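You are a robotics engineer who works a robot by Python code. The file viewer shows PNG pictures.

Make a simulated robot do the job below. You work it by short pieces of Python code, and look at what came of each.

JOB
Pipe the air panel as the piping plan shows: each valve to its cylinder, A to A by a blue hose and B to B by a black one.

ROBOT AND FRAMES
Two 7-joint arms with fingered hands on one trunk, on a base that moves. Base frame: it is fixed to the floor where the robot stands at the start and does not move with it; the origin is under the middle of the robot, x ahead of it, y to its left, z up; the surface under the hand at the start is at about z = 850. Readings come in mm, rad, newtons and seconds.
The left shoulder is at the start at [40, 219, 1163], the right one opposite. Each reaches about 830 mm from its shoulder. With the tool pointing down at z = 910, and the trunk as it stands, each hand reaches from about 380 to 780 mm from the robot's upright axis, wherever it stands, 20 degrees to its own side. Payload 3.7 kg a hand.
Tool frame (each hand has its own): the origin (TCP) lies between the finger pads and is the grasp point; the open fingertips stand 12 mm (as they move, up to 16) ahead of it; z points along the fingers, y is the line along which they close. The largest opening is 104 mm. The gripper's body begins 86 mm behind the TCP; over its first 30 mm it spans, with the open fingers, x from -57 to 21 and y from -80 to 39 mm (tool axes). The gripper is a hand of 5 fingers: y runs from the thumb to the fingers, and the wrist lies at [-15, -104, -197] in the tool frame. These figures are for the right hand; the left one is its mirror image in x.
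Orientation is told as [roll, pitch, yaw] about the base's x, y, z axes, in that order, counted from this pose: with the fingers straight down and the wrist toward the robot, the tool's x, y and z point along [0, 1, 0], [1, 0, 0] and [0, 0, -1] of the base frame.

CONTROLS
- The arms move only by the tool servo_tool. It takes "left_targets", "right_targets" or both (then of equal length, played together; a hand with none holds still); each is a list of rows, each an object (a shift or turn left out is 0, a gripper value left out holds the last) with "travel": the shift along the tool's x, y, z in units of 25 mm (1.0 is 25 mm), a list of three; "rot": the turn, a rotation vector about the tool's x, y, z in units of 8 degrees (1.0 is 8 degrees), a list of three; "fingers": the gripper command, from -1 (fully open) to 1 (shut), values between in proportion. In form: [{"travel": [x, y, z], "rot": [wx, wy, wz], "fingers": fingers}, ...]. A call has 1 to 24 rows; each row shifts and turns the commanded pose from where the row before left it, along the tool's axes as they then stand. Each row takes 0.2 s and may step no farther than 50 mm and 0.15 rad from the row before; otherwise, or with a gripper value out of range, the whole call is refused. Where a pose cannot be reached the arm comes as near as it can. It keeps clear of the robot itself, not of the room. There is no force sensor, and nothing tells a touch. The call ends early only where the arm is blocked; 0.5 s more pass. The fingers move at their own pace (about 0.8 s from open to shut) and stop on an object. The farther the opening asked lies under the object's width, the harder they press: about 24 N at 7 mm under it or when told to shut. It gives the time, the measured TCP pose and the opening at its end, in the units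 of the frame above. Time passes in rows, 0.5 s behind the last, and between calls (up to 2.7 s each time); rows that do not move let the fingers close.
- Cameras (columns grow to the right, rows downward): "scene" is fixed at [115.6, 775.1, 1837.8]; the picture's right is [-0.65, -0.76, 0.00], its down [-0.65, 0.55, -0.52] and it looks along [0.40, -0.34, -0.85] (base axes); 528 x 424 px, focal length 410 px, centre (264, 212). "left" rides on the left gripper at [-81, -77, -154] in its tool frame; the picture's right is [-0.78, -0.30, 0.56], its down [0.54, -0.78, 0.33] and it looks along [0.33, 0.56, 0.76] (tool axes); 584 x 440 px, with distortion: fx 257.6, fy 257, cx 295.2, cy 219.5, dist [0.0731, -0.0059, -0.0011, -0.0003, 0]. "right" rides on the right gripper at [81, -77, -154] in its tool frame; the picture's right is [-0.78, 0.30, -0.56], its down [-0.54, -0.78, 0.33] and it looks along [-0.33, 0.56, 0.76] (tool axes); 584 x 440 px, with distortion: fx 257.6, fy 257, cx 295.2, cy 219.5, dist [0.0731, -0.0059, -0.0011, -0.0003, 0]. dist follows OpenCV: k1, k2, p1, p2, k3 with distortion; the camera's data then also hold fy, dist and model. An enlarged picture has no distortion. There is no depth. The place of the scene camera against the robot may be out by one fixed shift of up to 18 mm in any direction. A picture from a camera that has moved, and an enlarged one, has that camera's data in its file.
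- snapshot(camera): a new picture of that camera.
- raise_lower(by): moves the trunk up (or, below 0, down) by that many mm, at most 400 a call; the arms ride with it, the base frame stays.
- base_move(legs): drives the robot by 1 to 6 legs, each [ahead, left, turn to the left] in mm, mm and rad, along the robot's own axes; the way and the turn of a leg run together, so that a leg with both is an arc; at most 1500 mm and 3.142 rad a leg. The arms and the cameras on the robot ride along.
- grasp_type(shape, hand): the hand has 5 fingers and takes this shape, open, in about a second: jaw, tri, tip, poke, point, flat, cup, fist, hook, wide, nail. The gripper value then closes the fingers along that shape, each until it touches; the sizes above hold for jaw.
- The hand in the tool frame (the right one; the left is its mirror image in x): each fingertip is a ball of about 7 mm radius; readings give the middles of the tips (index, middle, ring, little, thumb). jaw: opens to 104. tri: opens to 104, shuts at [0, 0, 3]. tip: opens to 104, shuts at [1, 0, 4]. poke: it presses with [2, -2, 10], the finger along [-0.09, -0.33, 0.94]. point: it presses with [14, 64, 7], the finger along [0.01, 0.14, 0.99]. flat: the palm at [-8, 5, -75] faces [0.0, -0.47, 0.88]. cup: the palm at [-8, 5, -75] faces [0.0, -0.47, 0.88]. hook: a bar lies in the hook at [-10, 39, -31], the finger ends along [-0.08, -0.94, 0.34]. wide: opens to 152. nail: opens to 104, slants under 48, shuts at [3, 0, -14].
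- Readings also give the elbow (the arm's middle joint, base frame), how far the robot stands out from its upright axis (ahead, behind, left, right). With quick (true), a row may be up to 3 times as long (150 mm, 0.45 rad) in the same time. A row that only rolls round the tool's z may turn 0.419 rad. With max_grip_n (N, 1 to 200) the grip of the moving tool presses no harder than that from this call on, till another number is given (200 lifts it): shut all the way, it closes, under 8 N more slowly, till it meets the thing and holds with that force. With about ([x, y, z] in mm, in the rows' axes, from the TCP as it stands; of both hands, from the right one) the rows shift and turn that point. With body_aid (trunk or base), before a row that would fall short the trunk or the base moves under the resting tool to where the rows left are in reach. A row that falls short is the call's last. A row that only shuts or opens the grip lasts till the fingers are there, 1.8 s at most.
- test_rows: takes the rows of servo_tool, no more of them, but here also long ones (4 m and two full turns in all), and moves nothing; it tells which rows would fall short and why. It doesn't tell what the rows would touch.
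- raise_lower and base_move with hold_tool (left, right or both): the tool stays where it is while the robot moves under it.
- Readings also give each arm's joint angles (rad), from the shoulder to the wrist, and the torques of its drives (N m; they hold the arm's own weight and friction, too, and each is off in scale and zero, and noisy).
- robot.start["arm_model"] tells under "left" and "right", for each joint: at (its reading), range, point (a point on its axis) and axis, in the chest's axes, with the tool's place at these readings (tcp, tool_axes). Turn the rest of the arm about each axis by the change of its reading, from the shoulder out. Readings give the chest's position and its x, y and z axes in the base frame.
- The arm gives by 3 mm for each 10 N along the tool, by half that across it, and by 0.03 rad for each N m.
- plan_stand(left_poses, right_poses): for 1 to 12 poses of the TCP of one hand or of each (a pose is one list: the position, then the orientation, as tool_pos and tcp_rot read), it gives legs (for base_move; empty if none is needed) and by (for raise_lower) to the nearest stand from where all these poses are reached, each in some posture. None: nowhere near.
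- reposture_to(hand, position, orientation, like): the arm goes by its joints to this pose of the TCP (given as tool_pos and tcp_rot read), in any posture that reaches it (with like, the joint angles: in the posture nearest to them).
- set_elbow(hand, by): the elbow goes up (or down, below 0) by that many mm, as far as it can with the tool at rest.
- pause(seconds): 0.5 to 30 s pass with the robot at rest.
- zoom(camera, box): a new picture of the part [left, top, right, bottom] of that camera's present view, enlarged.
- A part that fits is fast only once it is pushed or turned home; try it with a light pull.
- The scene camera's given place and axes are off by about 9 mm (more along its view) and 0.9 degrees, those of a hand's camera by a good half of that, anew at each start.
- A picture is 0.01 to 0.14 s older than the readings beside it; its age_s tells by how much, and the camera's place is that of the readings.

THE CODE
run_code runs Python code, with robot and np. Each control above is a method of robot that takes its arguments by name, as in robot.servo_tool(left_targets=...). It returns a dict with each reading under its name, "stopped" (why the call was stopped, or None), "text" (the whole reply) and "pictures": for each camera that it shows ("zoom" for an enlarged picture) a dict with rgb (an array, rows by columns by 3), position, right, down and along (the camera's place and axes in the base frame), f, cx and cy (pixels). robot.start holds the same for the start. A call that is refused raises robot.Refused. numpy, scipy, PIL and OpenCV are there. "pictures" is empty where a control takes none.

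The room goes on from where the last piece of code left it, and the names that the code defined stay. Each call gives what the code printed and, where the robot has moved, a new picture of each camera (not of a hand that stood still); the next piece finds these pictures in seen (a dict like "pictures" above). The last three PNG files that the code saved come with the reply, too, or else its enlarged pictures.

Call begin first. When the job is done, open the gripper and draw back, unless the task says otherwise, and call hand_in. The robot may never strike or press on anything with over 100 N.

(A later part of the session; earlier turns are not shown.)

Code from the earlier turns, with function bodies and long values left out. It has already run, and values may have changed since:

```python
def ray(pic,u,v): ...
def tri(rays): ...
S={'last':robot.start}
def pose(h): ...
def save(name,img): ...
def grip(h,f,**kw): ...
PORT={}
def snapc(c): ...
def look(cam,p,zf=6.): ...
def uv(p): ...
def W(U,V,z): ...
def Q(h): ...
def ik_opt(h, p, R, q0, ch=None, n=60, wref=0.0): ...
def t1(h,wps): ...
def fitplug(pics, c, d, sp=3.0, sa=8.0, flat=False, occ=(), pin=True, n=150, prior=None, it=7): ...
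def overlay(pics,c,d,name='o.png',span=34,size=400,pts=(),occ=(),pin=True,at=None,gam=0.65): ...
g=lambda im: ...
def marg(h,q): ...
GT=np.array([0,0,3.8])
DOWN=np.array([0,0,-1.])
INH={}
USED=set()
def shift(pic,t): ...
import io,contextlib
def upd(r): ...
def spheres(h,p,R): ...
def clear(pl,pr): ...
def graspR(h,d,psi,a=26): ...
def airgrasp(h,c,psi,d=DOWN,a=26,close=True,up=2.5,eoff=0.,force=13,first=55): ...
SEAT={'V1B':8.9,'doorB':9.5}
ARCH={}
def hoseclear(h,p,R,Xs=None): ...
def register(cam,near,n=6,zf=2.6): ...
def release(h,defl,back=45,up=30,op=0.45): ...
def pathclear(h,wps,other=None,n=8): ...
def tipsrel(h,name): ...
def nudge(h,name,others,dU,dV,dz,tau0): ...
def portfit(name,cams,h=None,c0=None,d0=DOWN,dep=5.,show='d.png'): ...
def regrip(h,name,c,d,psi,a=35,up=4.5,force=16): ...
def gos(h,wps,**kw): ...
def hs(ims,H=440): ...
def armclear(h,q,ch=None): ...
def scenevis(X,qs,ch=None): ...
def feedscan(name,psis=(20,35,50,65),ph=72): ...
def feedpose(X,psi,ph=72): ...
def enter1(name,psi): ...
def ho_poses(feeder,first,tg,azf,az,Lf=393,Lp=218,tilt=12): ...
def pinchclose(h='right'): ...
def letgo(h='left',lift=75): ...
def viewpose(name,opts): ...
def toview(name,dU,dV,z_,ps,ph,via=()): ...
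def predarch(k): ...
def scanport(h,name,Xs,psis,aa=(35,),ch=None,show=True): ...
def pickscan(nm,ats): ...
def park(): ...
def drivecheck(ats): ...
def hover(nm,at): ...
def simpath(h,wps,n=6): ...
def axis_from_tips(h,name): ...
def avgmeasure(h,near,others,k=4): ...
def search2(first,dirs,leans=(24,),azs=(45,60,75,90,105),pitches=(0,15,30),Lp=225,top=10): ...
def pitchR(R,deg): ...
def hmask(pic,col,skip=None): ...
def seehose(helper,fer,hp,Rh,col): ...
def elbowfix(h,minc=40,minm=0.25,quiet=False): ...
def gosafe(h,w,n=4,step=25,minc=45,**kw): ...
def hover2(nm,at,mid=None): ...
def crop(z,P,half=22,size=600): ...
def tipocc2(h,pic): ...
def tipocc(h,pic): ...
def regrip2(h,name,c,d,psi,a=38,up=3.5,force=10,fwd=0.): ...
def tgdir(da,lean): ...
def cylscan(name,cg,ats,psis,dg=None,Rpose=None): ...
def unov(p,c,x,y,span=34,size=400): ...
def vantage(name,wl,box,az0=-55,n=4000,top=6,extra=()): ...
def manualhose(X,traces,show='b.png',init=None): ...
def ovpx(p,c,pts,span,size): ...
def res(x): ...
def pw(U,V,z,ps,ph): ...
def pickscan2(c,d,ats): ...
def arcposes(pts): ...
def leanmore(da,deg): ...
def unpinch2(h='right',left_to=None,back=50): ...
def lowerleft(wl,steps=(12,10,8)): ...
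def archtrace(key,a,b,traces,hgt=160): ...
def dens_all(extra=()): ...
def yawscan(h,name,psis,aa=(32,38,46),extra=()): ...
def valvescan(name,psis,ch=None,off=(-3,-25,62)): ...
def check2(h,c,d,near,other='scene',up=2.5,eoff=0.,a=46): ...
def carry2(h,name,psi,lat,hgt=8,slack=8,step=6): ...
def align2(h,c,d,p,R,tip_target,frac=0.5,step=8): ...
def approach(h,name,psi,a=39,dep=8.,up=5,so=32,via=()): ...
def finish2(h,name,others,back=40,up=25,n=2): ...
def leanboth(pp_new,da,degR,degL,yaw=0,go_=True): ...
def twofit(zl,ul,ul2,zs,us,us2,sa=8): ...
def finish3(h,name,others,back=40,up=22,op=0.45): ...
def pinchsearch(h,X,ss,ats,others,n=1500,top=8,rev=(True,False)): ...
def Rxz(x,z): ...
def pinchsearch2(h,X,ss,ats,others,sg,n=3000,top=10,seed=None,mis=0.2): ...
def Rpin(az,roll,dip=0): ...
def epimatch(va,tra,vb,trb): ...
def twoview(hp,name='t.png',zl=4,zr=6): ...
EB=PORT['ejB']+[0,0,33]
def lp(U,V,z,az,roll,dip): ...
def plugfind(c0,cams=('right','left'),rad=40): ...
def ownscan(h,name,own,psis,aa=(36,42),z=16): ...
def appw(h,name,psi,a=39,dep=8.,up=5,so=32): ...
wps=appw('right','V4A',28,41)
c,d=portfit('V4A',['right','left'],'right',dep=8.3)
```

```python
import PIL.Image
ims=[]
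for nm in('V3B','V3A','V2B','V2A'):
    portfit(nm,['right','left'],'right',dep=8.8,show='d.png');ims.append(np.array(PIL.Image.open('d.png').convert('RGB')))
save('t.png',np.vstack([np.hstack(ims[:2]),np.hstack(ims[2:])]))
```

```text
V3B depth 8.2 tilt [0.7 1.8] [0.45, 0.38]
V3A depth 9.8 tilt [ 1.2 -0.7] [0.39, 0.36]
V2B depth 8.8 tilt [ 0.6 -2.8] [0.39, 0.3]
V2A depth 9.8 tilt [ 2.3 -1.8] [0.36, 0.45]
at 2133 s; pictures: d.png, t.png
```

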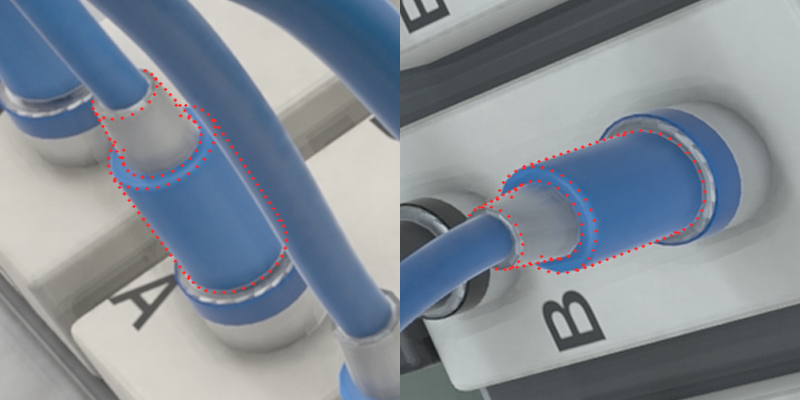

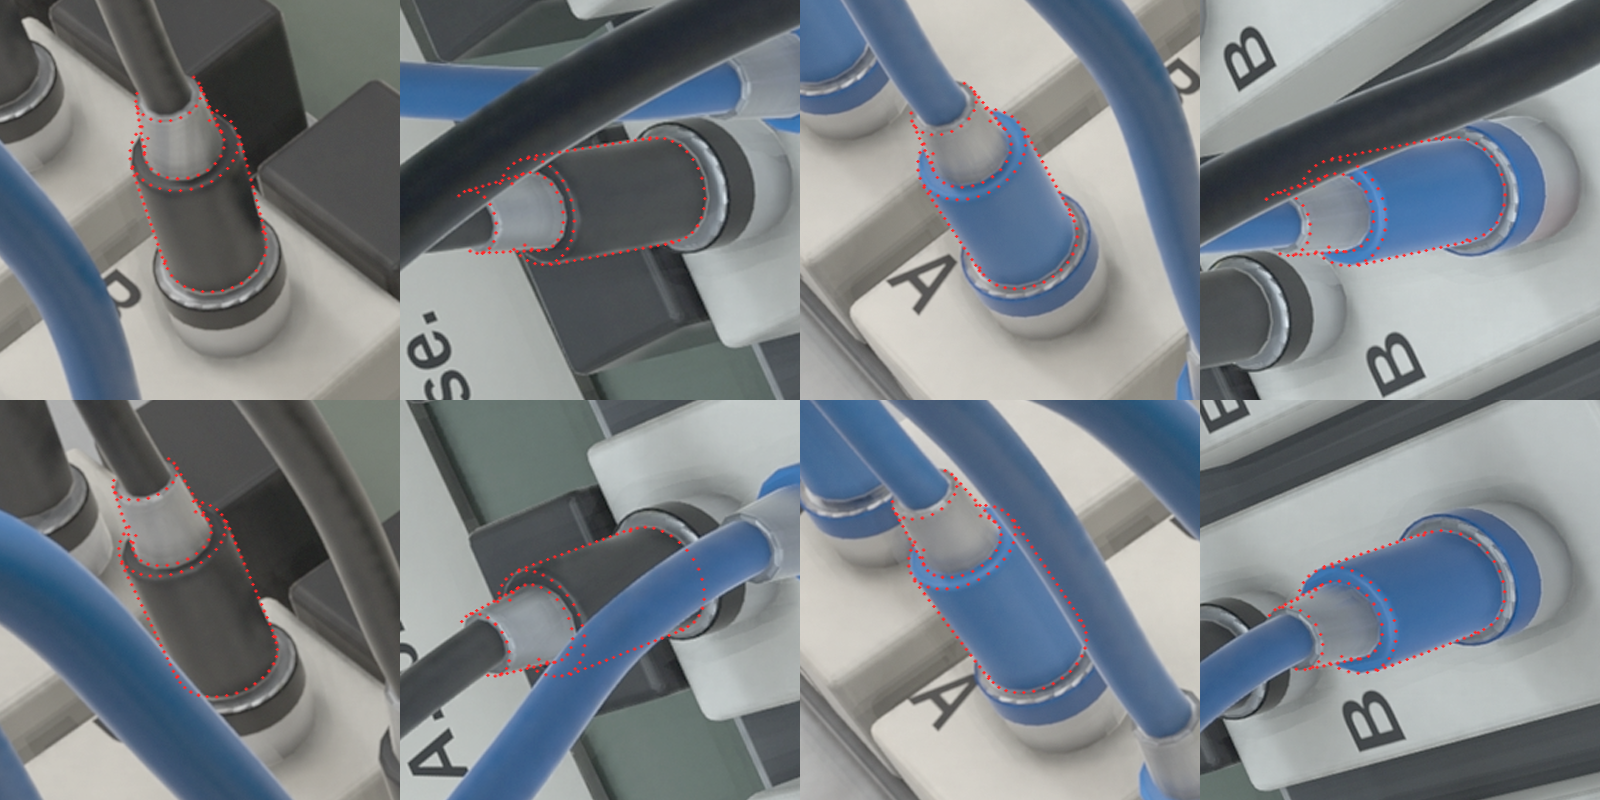

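```python
wps=appw('right','V4A',28,40)[1:];gos('right',wps,step=8,rstep=0.06,quiet=True)
c,d=portfit('V4A',['right','left'],'right',dep=8.8)
regrip('right','V4A',c,d,28,a=40,up=5.5,force=18)
for dz in(3,2,2,1.5):
    lat=np.clip(uv(pose('right')[1]@INH['right'][1])[:2]*12,-1,1);dep=nudge('right','V4A',['left'],round(float(lat[0]),1),round(float(lat[1]),1),dz,S['tau0'])
    if dep>9.5:break
```

```text
V4A depth 8.6 tilt [-3.4  0.6] [0.44, 0.4]
off [-1.4  0.7  0.6]
off [ 0.5  0.2 -0.3]
index [ 1.5  8.8 23.3] r 9.0
middle [13.2 -1.4 10.8] r 13.2
ring [ 26.9 -57.4  54.4] r 63.4
little [ 32.5 -68.3  50.2] r 75.7
thumb [-8.7 -7.2 19.1] r 11.3
(-0.7, 0.1, 3) defl 3.0 depth 9.4 tilt [-5.2  3.9] a 34 c [-5.4  0.2  8.1] [0.46, 0.29] 3.7 F [ 1.  2. -6.]
(-1.0, 0.8, 2) defl 4.8 depth 9.4 tilt [-5.8  3.2] a 34 c [-5.3  0.2  7.9] [0.42, 0.29] 3.7 F [-3.  0. -7.]
(-1.0, 0.7, 2) defl 6.6 depth 9.5 tilt [-4.4  3.9] a 35 c [-5.2  0.1  7.6] [0.44, 0.29] 3.7 F [ -2.   2. -10.]
at 2142 s; pictures: scene, right, d.png, m.png
```

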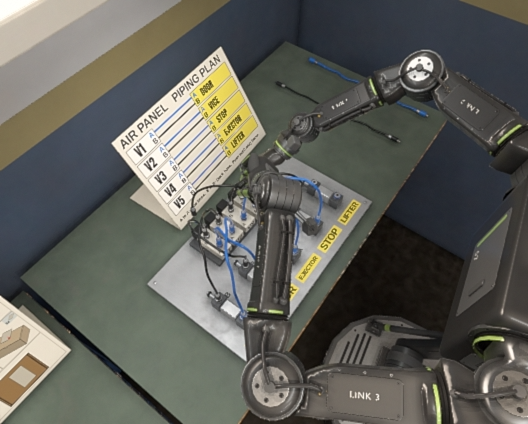

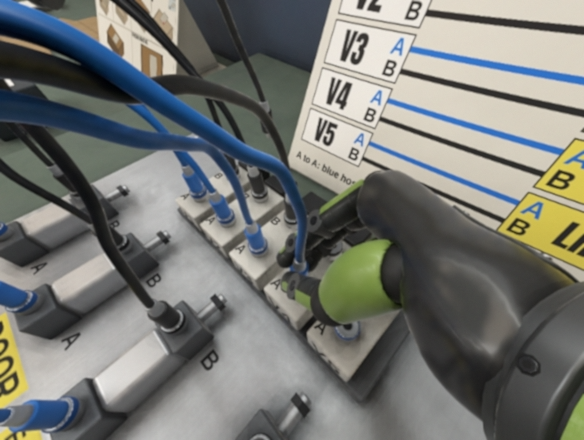

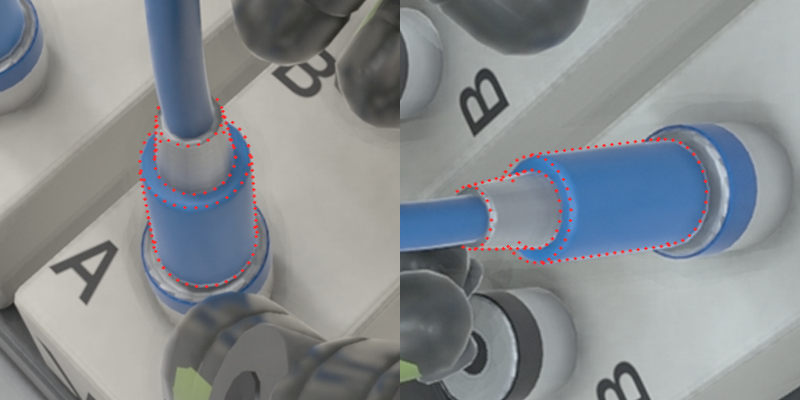

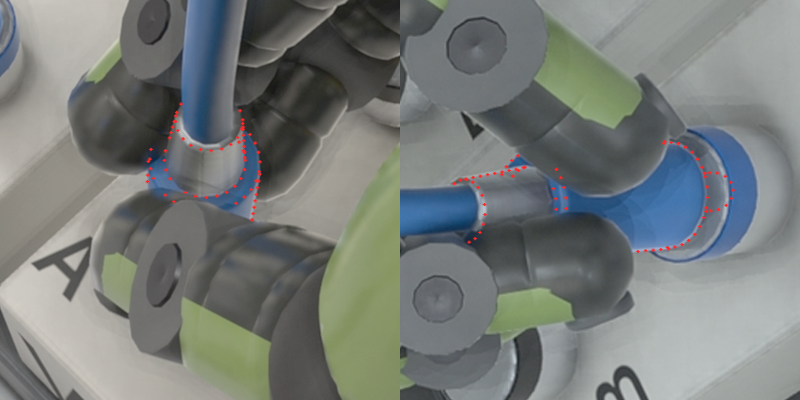

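```python
for i in range(2):
    lat=np.clip(uv(pose('right')[1]@INH['right'][1])[:2]*20,-1.5,1.5);dep=nudge('right','V4A',['left'],round(float(lat[0]),1),round(float(lat[1]),1),0.3,S['tau0'])
release('right',S['defl']-1,40,25);c,d=portfit('V4A',['right','left'],'right',dep=9)
```

```text
(-1.5, 1.3, 0.3) defl 7.3 depth 9.9 tilt [-3.8  3.3] a 35 c [-5.3  0.1  7.4] [0.46, 0.28] 3.3 F [ -0.   5. -12.]
(-1.3, 1.1, 0.3) defl 7.1 depth 9.9 tilt [-3.   2.6] a 36 c [-5.5  0.2  7.3] [0.45, 0.3] 3.3 F [ -4.   3. -11.]
V4A depth 9.8 tilt [-2.9  1.9] [0.44, 0.41]
at 2148 s; pictures: scene, right, m.png, d.png
```

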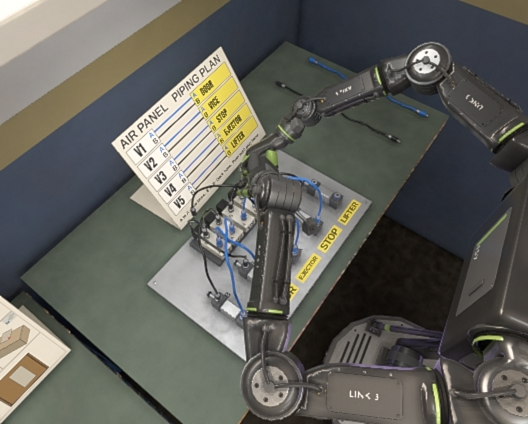

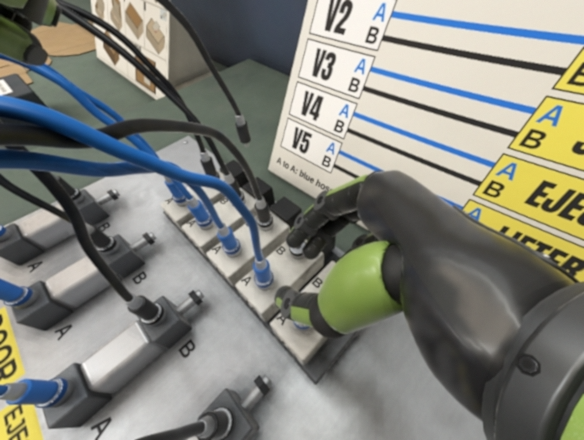

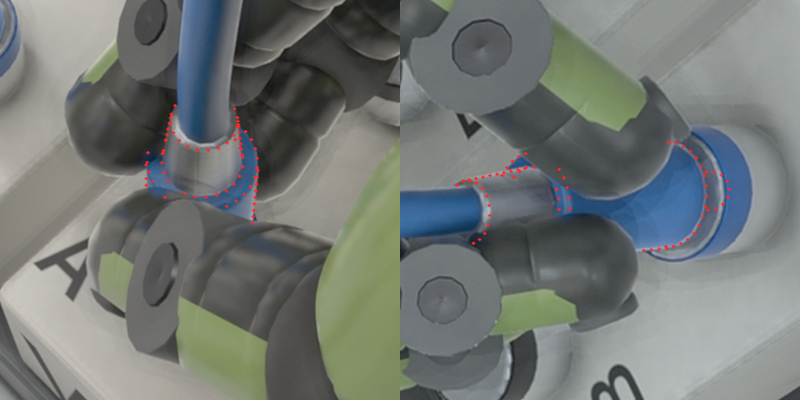

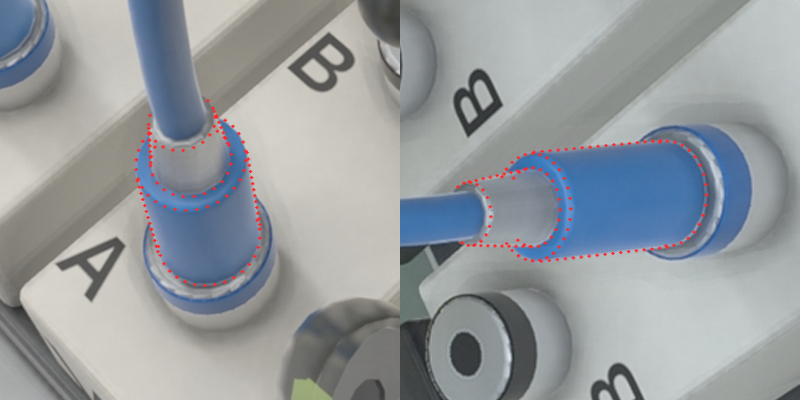

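```python
SEAT['V4A']=9.8
print(uv(pose('right')[0]))
wps=appw('right','V3B',38,42);w0=(wps[0][0]+W(12,-35,0),wps[0][1]);wps=[w0]+wps
print([uv(w[0]).round() for w in wps],pathclear('right',wps),t1('right',wps))
for w in wps:print(hoseclear('right',*w,dens_all()))
R=wps[-1][1];w=(PORT['V3B']+[0,0,17]-R@GT,R);print(t1('right',[w]),clear(pose('left'),w))
A,r=spheres('right',*w);print([(uv(a).round().tolist(),rr) for a,rr in zip(A,r)])
```

```text
[655.62 224.14 952.7 ]
[array([734., 226., 966.]), array([722., 261., 966.]), array([707., 280., 947.]), array([697., 293., 936.])] [(90, 15), (96, 37), (72, 15), (59, 1)] right hand would fall short: row 1, 2, 3, 4 (row 1: the arm is stretched; short by 21.0 mm and 0.052 rad; the last pose is in reach with the trunk moved by -50.0 mm; with body_aid the robot looks for a place from which the rows ar
[ 71  86 103 108 118  79  92 119 147 170 111 147]
[ 37  57  72  80  86  50  58  83 112 136  82 115]
[ 15  35  50  57  63  30  32  60  84 111  52  89]
[ 0 22 36 43 48 20 17 47 66 96 34 74]
every row is in reach (45, (np.int64(2), np.int64(10)))
[([687.0, 305.0, 931.0], np.float64(16.0)), ([715.0, 306.0, 949.0], np.float64(16.0)), ([733.0, 279.0, 948.0], np.float64(30.0)), ([740.0, 287.0, 983.0], np.float64(24.0)), ([741.0, 252.0, 977.0], np.float64(38.0)), ([672.0, 268.0, 953.0], np.float64(16.0)), ([673.0, 239.0, 979.0], np.float64(26.0)), ([716.0, 220.0, 1003.0], np.float64(42.0)), ([702.0, 180.0, 1029.0], np.float64(42.0)), ([693.0, 129.0, 1067.0], np.float64(58.0)), ([649.0, 218.0, 1112.0], np.float64(30.0)), ([669.0, 198.0, 1080.0], np.float64(14.0))]
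at 2148 s; pictures: scene
```

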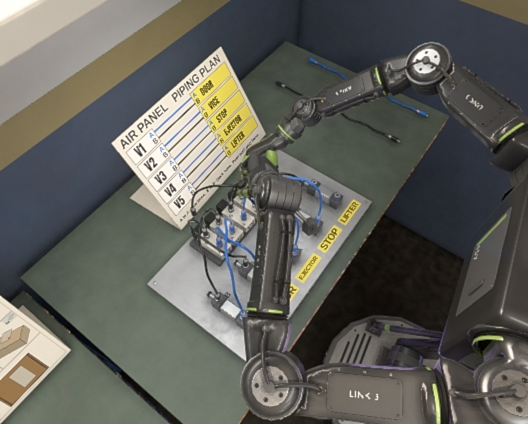

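```python
r=upd(robot.raise_lower(by=-50,hold_tool='both'));print(r['stopped'],S['last']['chest position'],uv(pose('left')[0]),uv(pose('right')[0]),armclear('left',Q('left')),armclear('right',Q('right')))
R30=graspR('right',DOWN,30,42);R35=graspR('right',DOWN,35,42)
wps=[(W(692,228,962),R30),(W(702,262,954),R35),(W(703,282,944),R),(W(696,294,936),R)]
print(pathclear('right',wps),t1('right',wps))
for w in wps:print(hoseclear('right',*w,dens_all()))
```

```text
None [-16.9, 250.2, 1173.8] [ 611.51  334.74 1095.3 ] [656.53 225.36 953.8 ] ([178, 104], [323, 622, 1159]) ([279, 114], [404, -83, 1230])
[(89, 14), (83, 27), (70, 12), (58, 0)] every row is in reach
[ 36  61  73  77  86  46  62  87 117 128  72 106]
[ 27  41  58  62  71  30  40  69  94 116  57  93]
[ 12  31  47  53  59  26  28  57  80 107  47  85]
[-2 21 35 42 46 19 16 46 65 94 33 73]
at 2149 s; pictures: scene
```

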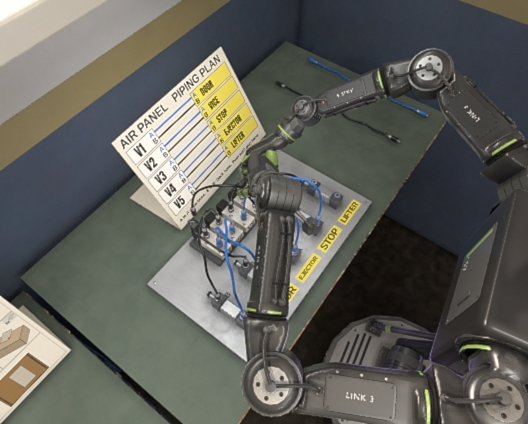

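```python
grip('right',0.54,max_grip_n=10)
gos('right',wps,step=8,rstep=0.06)
c,d=portfit('V3B',['right','left'],'right',dep=8.3);print(S['last']['right_grip_width']);tipsrel('right','V3B')
```

```text
right at [608.3 446.  934.3] err [0.83 1.01 1.7 ] [0.23 0.19 0.15] w 24.6
V3B depth 8.1 tilt [0.8 1.7] [0.38, 0.39]
24.6
index [19.   3.4 26. ] r 19.3
middle [27.5 -5.7 13.6] r 28.0
ring [ 38.4 -62.4  47.1] r 73.2
little [ 45.7 -72.4  44.9] r 85.6
thumb [ -7.2 -24.2  20.4] r 25.2
at 2154 s; pictures: scene, right, d.png
```

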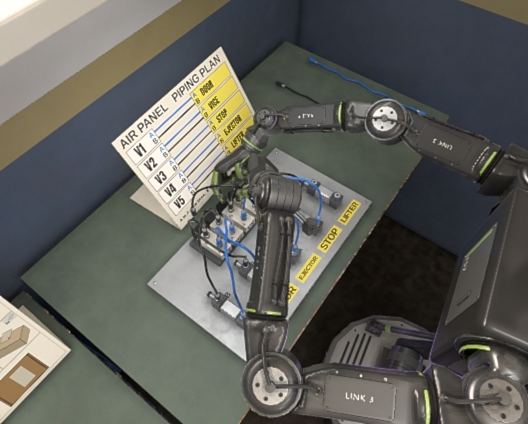

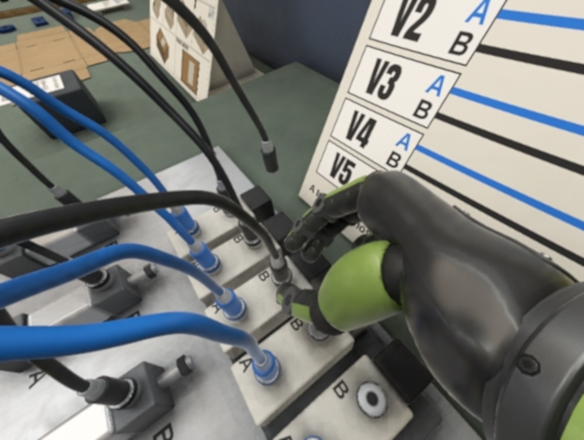

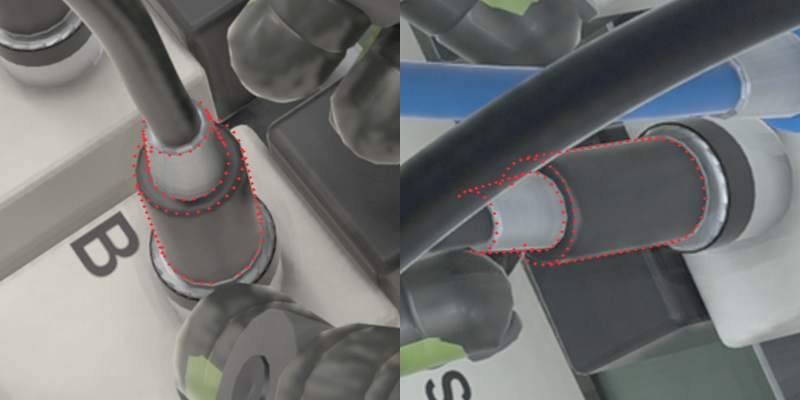

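```python
def presshome(h,name,others,steps=(3,2,1.5,1),goal=9.6,maxdef=7.5):
    for dz in steps:
        lat=np.clip(uv(pose(h)[1]@INH[h][1])[:2]*18,-1.4,1.4);lat=lat*(np.linalg.norm(lat)>0.6);dep=nudge(h,name,others,round(float(lat[0]),1),round(float(lat[1]),1),dz,S['tau0'])
        if (dep>goal and S['defl']>5) or S['defl']>maxdef:break
    return dep
regrip('right','V3B',c,d,38,a=41,up=5,force=17)
presshome('right','V3B',['left'])
```

```text
off [0.3 0.1 0.6]
index [ 1.6  9.8 22.7] r 10.0
middle [12.6  0.4 12. ] r 12.6
ring [ 36.9 -53.3  52.2] r 64.8
little [ 42.8 -63.7  47.8] r 76.7
thumb [-8.  -8.1 17.6] r 11.4
(0.0, 0.0, 3) defl 2.5 depth 8.1 tilt [-1.   3.4] a 38 c [-2.4  0.4  6.6] [0.36, 0.31] 8.2 F [ 3.  4. -8.]
(-0.3, 1.0, 2) defl 4.2 depth 8.4 tilt [-2.8 -1.5] a 40 c [-2.2  0.7  6.5] [0.34, 0.34] 8.4 F [  7.   5. -10.]
(-0.9, -0.5, 1.5) defl 5.5 depth 8.5 tilt [-3.  -1.2] a 40 c [-2.1  0.9  6.6] [0.35, 0.33] 8.2 F [-0.  1. -8.]
(-0.9, -0.4, 1) defl 6.3 depth 8.4 tilt [-2.  -1.3] a 41 c [-2.   0.9  6.2] [0.35, 0.33] 8.3 F [-3.  0. -8.]
at 2160 s; pictures: scene, right, m.png
```

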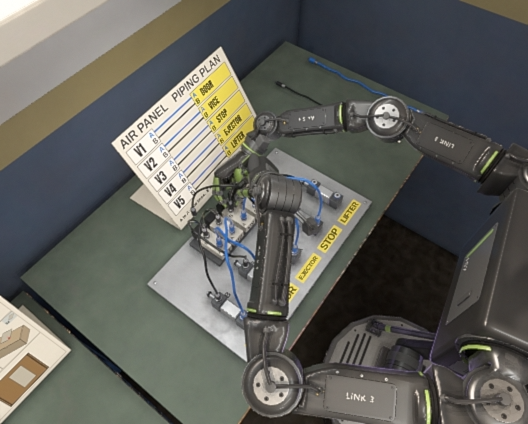

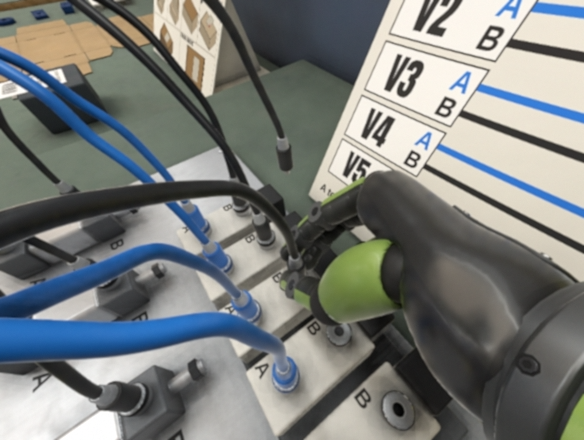

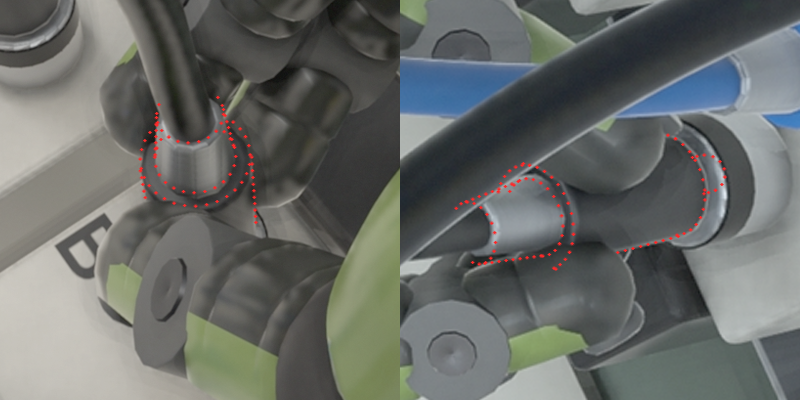

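```python
presshome('right','V3B',['left'],steps=(2,1.5,1.5),goal=9.4,maxdef=10.5);tipsrel('right','V3B')
```

```text
(-0.6, -0.4, 2) defl 7.2 depth 8.8 tilt [-0.2 -1.2] a 42 c [-1.8  1.3  5.9] [0.34, 0.33] 8.8 F [ -3.   0. -11.]
(-0.0, -0.0, 1.5) defl 7.0 depth 9.6 tilt [-2. -1.] a 41 c [-1.8  1.3  6.1] [0.35, 0.32] 8.8 F [  3.   3. -16.]
index [ 2.3 10.6 20.1] r 10.9
middle [12.6  0.5  8.6] r 12.6
ring [ 36.3 -53.7  49.4] r 64.8
little [ 42.2 -64.1  45. ] r 76.7
thumb [-7.9 -7.9 15.6] r 11.2
at 2161 s; pictures: scene, m.png
```

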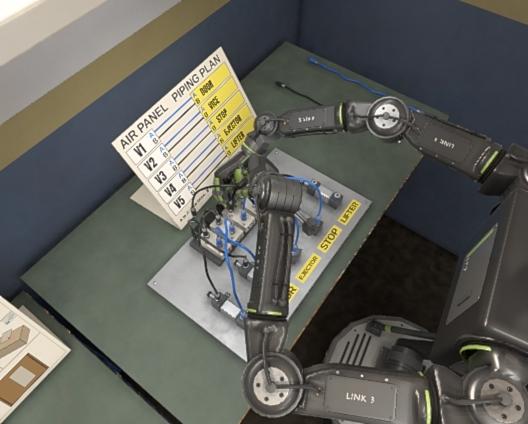

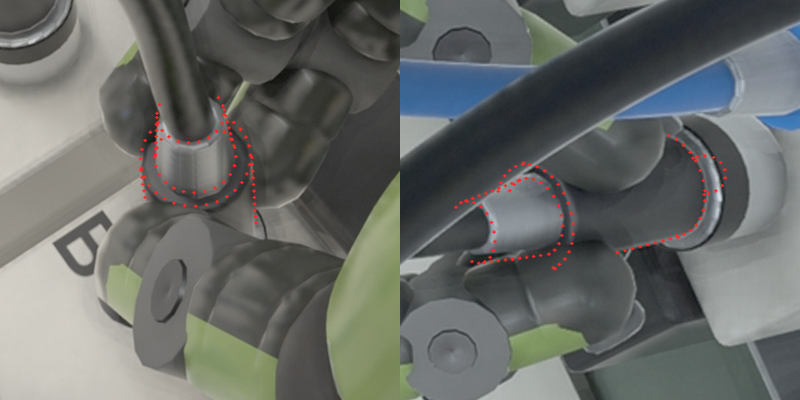

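```python
nudge('right','V3B',['left'],0,0,1,S['tau0'])
release('right',S['defl']-1,30,18,op=0.54);c,d=portfit('V3B',['right','left'],'right',dep=9);SEAT['V3B']=round(-(c+20.5*d-PORT['V3B'])[2],1)
print(uv(pose('right')[0]))
ims=[]
for nm in('V2B','V1B','V1A','V2A'):
    portfit(nm,['right','left'],'right',dep=8.8,show='d.png');ims.append(np.array(PIL.Image.open('d.png').convert('RGB')))
save('t.png',np.vstack([np.hstack(ims[:2]),np.hstack(ims[2:])]))
```

```text
(0, 0, 1) defl 7.8 depth 9.5 tilt [-0.5 -1.7] a 42 c [-1.7  1.1  5.8] [0.34, 0.33] 8.9 F [  5.   4. -17.]
V3B depth 9.6 tilt [-0.3  0.4] [0.42, 0.4]
[702.72 281.29 941.9 ]
V2B depth 8.6 tilt [ 1.3 -2.9] [0.3, 0.29]
V1B depth 8.3 tilt [-4.3 -3.1] [0.29, 0.37]
V1A depth 8.7 tilt [-1.3  0.4] [0.38, 0.45]
V2A depth 9.6 tilt [ 1.7 -1.8] [0.4, 0.44]
at 2165 s; pictures: scene, right, m.png, d.png, t.png
```

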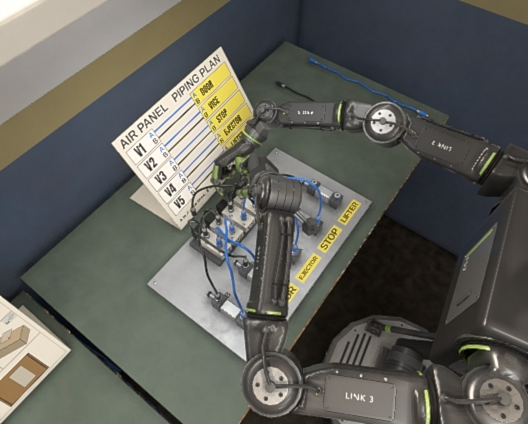

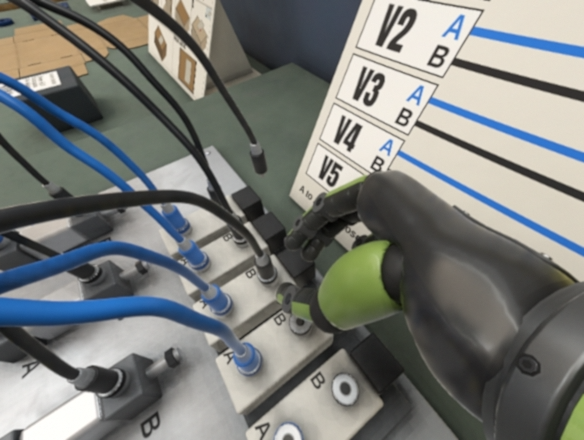

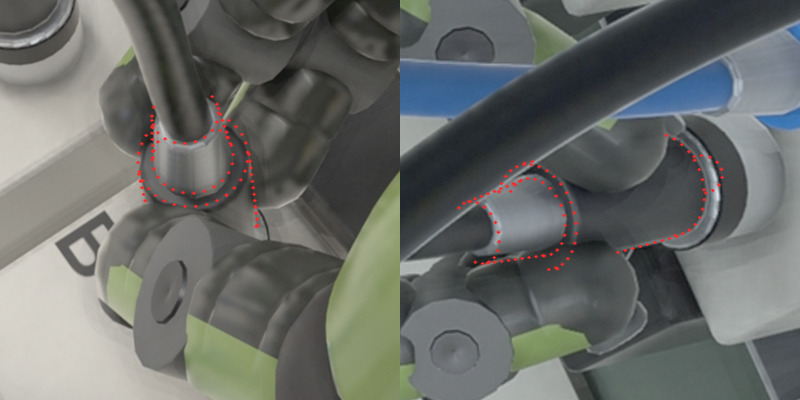

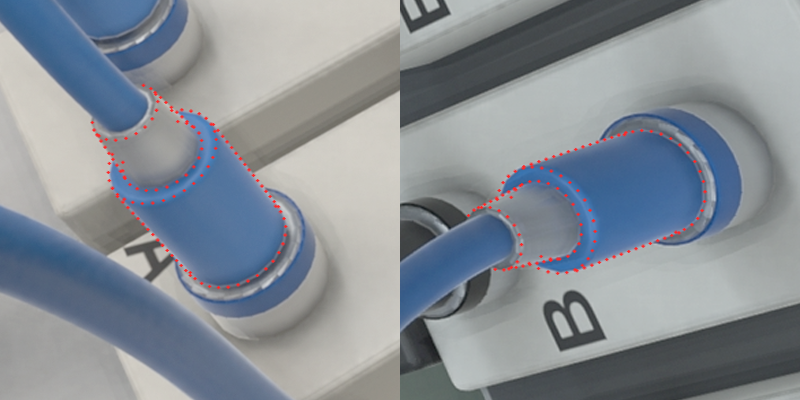

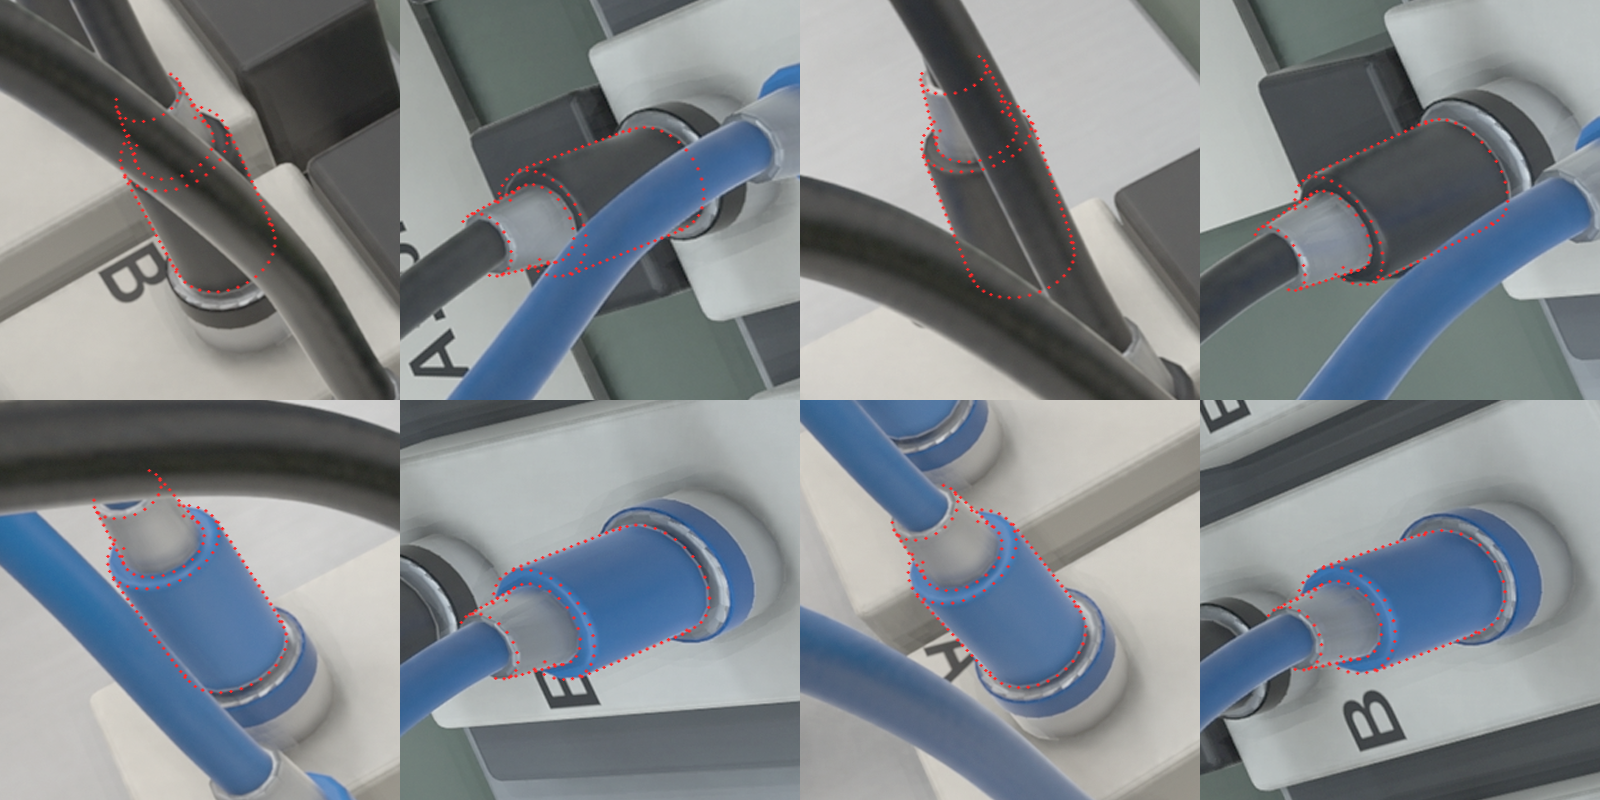

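```python
def ownX(name,own):
    return [ARCH[k_] for k_ in ARCH if k_!=own]+[np.array([PORT[k_]+[0,0,5],PORT[k_]+[0,0,20],PORT[k_]+[0,0,33]]) for k_ in USED if k_!=name]
for k_ in('1A','1B','2A','2B'):print(k_,[uv(x).round().astype(int).tolist() for x in ARCH[k_][::2]])
def fullscan(name,own,hands=('left','right'),psis=range(-90,91,10),aa=(32,40,50,60),minc=0,extra=[]):
    Xs=ownX(name,own)+extra;out=[]
    for h in hands:
        for psi in psis:
            for a in aa:
                R=graspR(h,DOWN,psi,a);p=PORT[name]+[0,0,17]-R@GT
                hc=hoseclear(h,p,R,Xs);ho=hoseclear(h,p,R,[ARCH[own]])[1:]
                if min(hc.min(),ho.min())>=minc:out.append((h,psi,a,int(hc.min()),int(hc.argmin()),int(ho.min()),int(ho.argmin())+1))
    return out
for nm,own in(('V2B','2B'),('V1B','1B'),('V1A','1A')):
    print(nm);print(fullscan(nm,own,minc=-3))
```

```text
1A [[641, 408, 944], [639, 413, 995], [619, 424, 1042], [581, 440, 1070], [537, 448, 1094], [498, 445, 1076], [476, 435, 1033], [474, 423, 985], [479, 413, 936]]
1B [[686, 408, 944], [692, 421, 992], [683, 442, 1036], [650, 452, 1071], [603, 459, 1092], [557, 455, 1083], [542, 451, 1033], [542, 425, 986], [554, 413, 936]]
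2A [[641, 358, 944], [622, 385, 984], [618, 393, 1034], [595, 418, 1068], [563, 455, 1078], [528, 490, 1072], [504, 508, 1032], [487, 518, 985], [479, 518, 936]]
2B [[686, 358, 944], [681, 373, 994], [668, 401, 1034], [651, 430, 1071], [612, 459, 1089], [588, 498, 1076], [573, 515, 1033], [558, 520, 985], [554, 518, 936]]
V2B
[('left', -90, 32, 3, 6, 9, 1), ('left', -90, 40, 8, 5, 10, 1), ('left', -90, 50, 11, 5, 12, 1), ('left', -90, 60, 14, 5, 14, 1), ('left', -80, 40, 0, 6, 10, 1), ('left', -80, 50, 3, 5, 12, 1), ('left', -80, 60, 6, 5, 14, 1), ('left', -70, 60, -2, 5, 14, 1), ('left', -30, 60, -2, 5, 14, 1), ('right', 20, 60, -1, 6, 14, 1), ('right', 30, 60, -2, 5, 14, 1), ('right', 70, 50, -3, 5, 12, 1), ('right', 70, 60, -2, 5, 14, 1), ('right', 80, 32, 0, 5, 7, 1), ('right', 80, 40, 1, 5, 9, 1), ('right', 80, 50, 4, 5, 12, 1), ('right', 80, 60, 6, 5, 14, 1), ('right', 90, 32, 6, 5, 6, 1), ('right', 90, 40, 8, 5, 9, 1), ('right', 90, 50, 11, 5, 12, 1), ('right', 90, 60, 14, 5, 14, 1)]
V1B
[('left', -90, 32, 11, 1, 9, 1), ('left', -90, 40, 14, 1, 10, 1), ('left', -90, 50, 16, 1, 12, 1), ('left', -90, 60, 19, 1, 14, 1), ('left', -80, 32, 16, 1, 8, 1), ('left', -80, 40, 18, 1, 10, 1), ('left', -80, 50, 22, 1, 12, 1), ('left', -80, 60, 24, 1, 14, 1), ('left', -70, 32, 20, 1, 8, 1), ('left', -70, 40, 23, 1, 10, 1), ('left', -70, 50, 27, 1, 12, 1), ('left', -70, 60, 28, 0, 14, 1), ('left', -60, 32, 25, 1, 8, 1), ('left', -60, 40, 27, 0, 9, 1), ('left', -60, 50, 28, 0, 12, 1), ('left', -60, 60, 28, 0, 14, 1), ('left', -50, 32, 15, 10, 7, 1), ('left', -50, 40, 27, 0, 9, 1), ('left', -50, 50, 27, 0, 12, 1), ('left', -50, 60, 28, 0, 14, 1), ('left', -40, 32, 5, 10, 4, 10), ('left', -40, 40, 23, 10, 9, 1), ('left', -40, 50, 27, 0, 11, 1), ('left', -40, 60, 27, 0, 14, 1), ('left',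 -30, 32, -3, 10, -3, 10), ('left', -30, 40, 9, 10, 8, 1), ('left', -30, 50, 27, 0, 11, 1), ('left', -30, 60, 27, 0, 14, 1), ('left', -20, 40, -2, 10, -2, 10), ('left', -20, 50, 15, 10, 11, 1), ('left', -20, 60, 26, 0, 14, 1), ('left', -10, 50, -3, 10, 6, 10), ('left', -10, 60, 10, 10, 14, 1), ('right', 70, 60, -2, 5, 14, 1), ('right', 80, 32, -3, 5, 5, 1), ('right', 80, 40, 0, 5, 7, 1), ('right', 80, 50, 3, 5, 11, 1), ('right', 80, 60, 6, 5, 14, 1), ('right', 90, 32, 4, 5, 5, 1), ('right', 90, 40, 7, 5, 7, 1), ('right', 90, 50, 11, 5, 10, 1), ('right', 90, 60, 14, 5, 14, 1)]
V1A
[('left', -30, 50, -3, 1, 12, 1), ('left', -30, 60, -2, 1, 14, 1), ('left', -20, 60, 3, 1, 14, 1)]
at 2165 s; pictures: none, as the robot has not moved
```

```python
R28=graspR('right',DOWN,28,46)
wps=[(W(704,258,955),R35),(W(715,205,975),R28)];print(pathclear('right',wps),t1('right',wps));gos('right',wps,step=10,rstep=0.06)
oth=list(ARCH.values())
path=[(606,328,1098,-5,2,-40),(600,320,1100,-20,0,-40),(594,313,1101,-35,0,-40)]
wr=(W(713,255,960)-R28@GT,R28)
for a_ in path:
    w=lp(*a_);q,ok=ik_opt('left',*w,Q('left'))
    print(a_,'r %.0f'%np.linalg.norm(W(*a_[:3])-EB),hoseclear('left',*w,oth),q.round(2),round(marg('left',q),2),clear(w,wr),armclear('left',q))
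print(t1('left',[lp(*a_) for a_ in path]),t1('right',[wr]))
```

```text
[(69, 12), (89, 31)] every row is in reach
right at [647.8 365.3 974.7] err [ 0.4  -0.48  0.3 ] [-0.3  -0.11  0.01] w 23.1
(606, 328, 1098, -5, 2, -40) r 171 [ 47  29  37  40  60  56  61  87  90 105  74  92] [ 1.55  0.49 -1.26  1.57  1.55 -0.98 -0.97] 0.89 (101, (np.int64(2), np.int64(10))) ([205, 101], [311, 642, 1175])
(600, 320, 1100, -20, 0, -40) r 171 [ 38  27  37  48  64  59  59  83  86 103  54  80] [ 1.47  0.45 -1.12  1.42  1.8  -1.12 -1.42] 0.85 (104, (np.int64(2), np.int64(10))) ([183, 95], [318, 630, 1152])
(594, 313, 1101, -35, 0, -40) r 170 [ 30  26  36  53  66  64  60  83  86 102  49  81] [ 1.47  0.37 -1.09  1.23  1.98 -1.31 -1.75] 0.7 (107, (np.int64(2), np.int64(10))) ([166, 90], [329, 610, 1154])
every row is in reach every row is in reach
at 2168 s; pictures: scene, right
```

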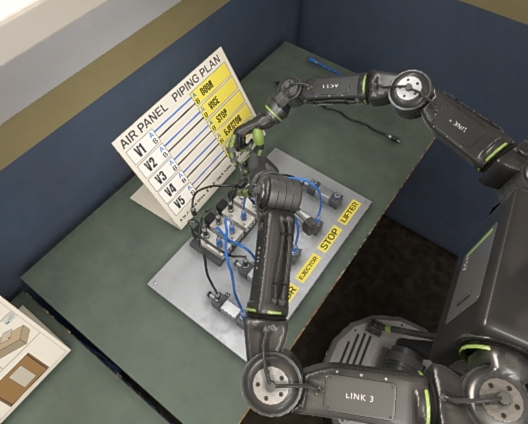

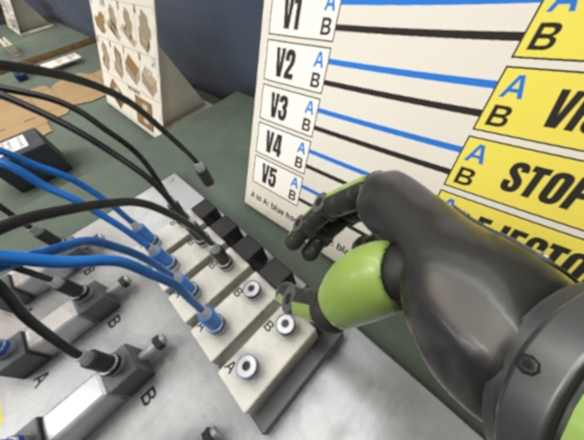

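```python
ims=[]
for a_ in path:
    gos('left',[lp(*a_)],step=6,rstep=0.035);upd(robot.pause(seconds=0.6))
    ims.append(g(look('right',W(700,320,990),1.8)['rgb']))
save('t.png',hs(ims));print(Q('left').round(2),armclear('left',Q('left')))
```

```text
left at [ 515.6  460.8 1097.3] err [-0.01 -1.11 -1.6 ] [-0.03  0.13  0.04] w 0.0
left at [ 512.3  449.6 1096.9] err [-0.67  0.28  0.8 ] [-0.12 -0.05  0.26] w 0.0
left at [ 506.6  441.  1096.6] err [0.69 0.19 2.1 ] [ 0.25 -0.29 -0.19] w 0.0
[ 1.4   0.32 -0.94  1.24  1.85 -1.39 -1.7 ] ([147, 82], [334, 597, 1133])
at 2177 s; pictures: scene, left, t.png
```

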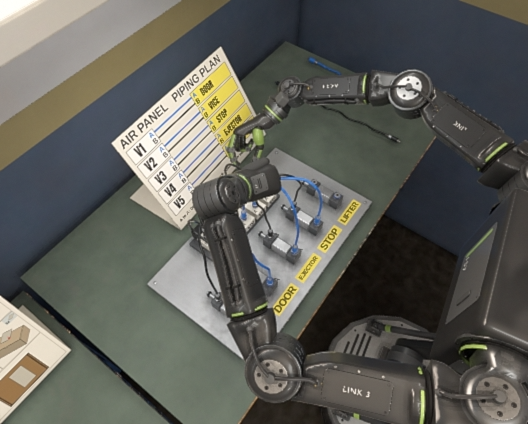

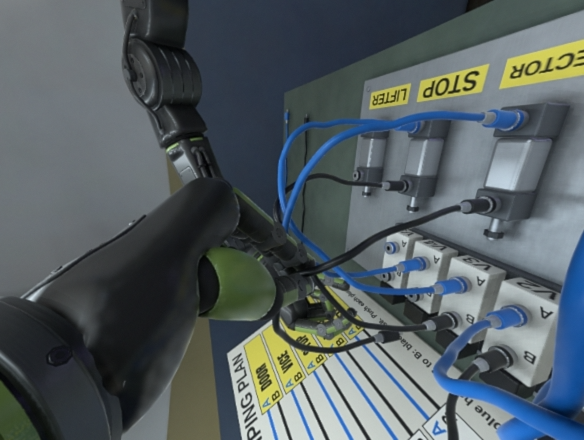

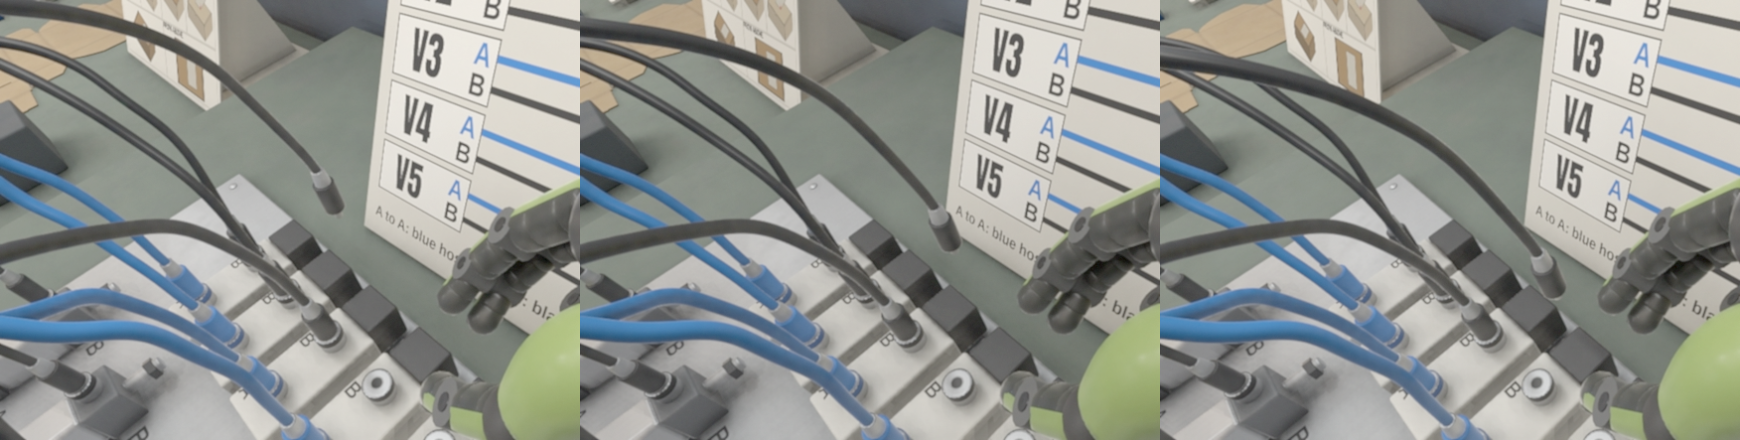

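```python
zr=look('right',W(700,320,990),1.8);zl=snapc('left');kk=zr['rgb'].shape[0]/440
c2,e=tri([ray(zr,(1550-1160)*kk,282*kk),ray(zl,386,336)]);print(uv(c2),e)
def refine(c2,cams=('right','left'),near=None,sa=10,name='f.png',span=40):
    pics=[]
    for cam in cams:
        with contextlib.redirect_stdout(io.StringIO()):t=register(cam,PORT['V4B'] if near is None else near)
        pics.append(shift(look(cam,c2-t,6),t))
    c,d,s=fitplug(pics,c2,DOWN,sp=2.5,sa=sa);print(uv(c),uv(d),s);overlay(pics,c,d,name=name,span=span);return c,d
c,d=refine(c2)
```

```text
[723.15 270.55 957.45] [2.802008581335071, 2.8020085813348166]
[721.42 268.24 954.42] [-0.01  0.02 -1.  ] [0.41, 0.4]
at 2178 s; pictures: f.png
```

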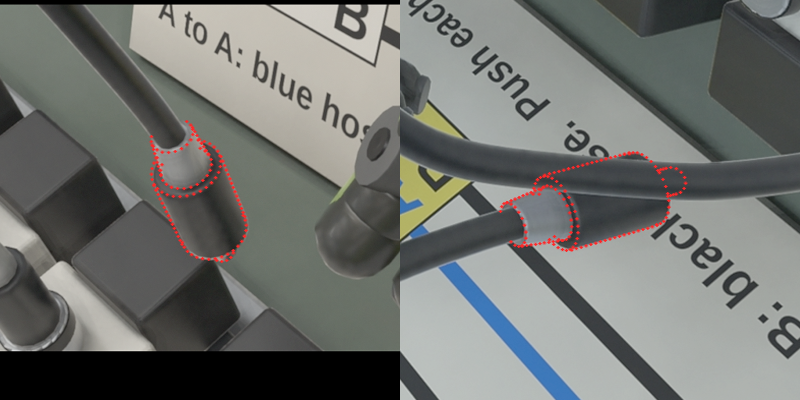

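```python
w=lp(582,310,1103,-35,0,-40);print(hoseclear('left',*w,oth));gos('left',[w],step=5);upd(robot.pause(seconds=1.0))
c,d=refine(c+W(-12,-3,2))
R=graspR('right',DOWN,28,46);print(t1('right',[(c+[0,0,2.5]-R@GT,R)]),hoseclear('right',c+[0,0,2.5]-R@GT,R,dens_all()))
grip('right',0.38,max_grip_n=8);print(S['last']['right_grip_width'])
_=airgrasp('right',c,28,DOWN,a=46,up=2.5,first=38,close=False)
```

```text
[ 25  25  36  56  67  69  65  85  89 106  52  83]
left at [ 496.7  435.2 1101.7] err [-0.39  0.3  -1.  ] [-0.26 -0.03 -0.13] w 0.0
[710.95 265.22 958.9 ] [-0.01  0.   -1.  ] [0.41, 0.37]
every row is in reach [ 29  51  65  74  79  34  42  75  98 116  67  98]
30.8
right at [657.5 392.3 961.7] err [-0.25 -0.4  -0.16] [-0.03  0.2   0.01] w 30.9
[709.78 264.13 957.14] [-0.01 -0.04 -1.  ] [0.43]
[709.28 265.96 957.32] [-0.03 -0.04 -1.  ] [0.46]
off e,y,d [-1.2 -0.6 -1.4] [0.47]
at 2185 s; pictures: scene, right, left, f.png, o.png
```

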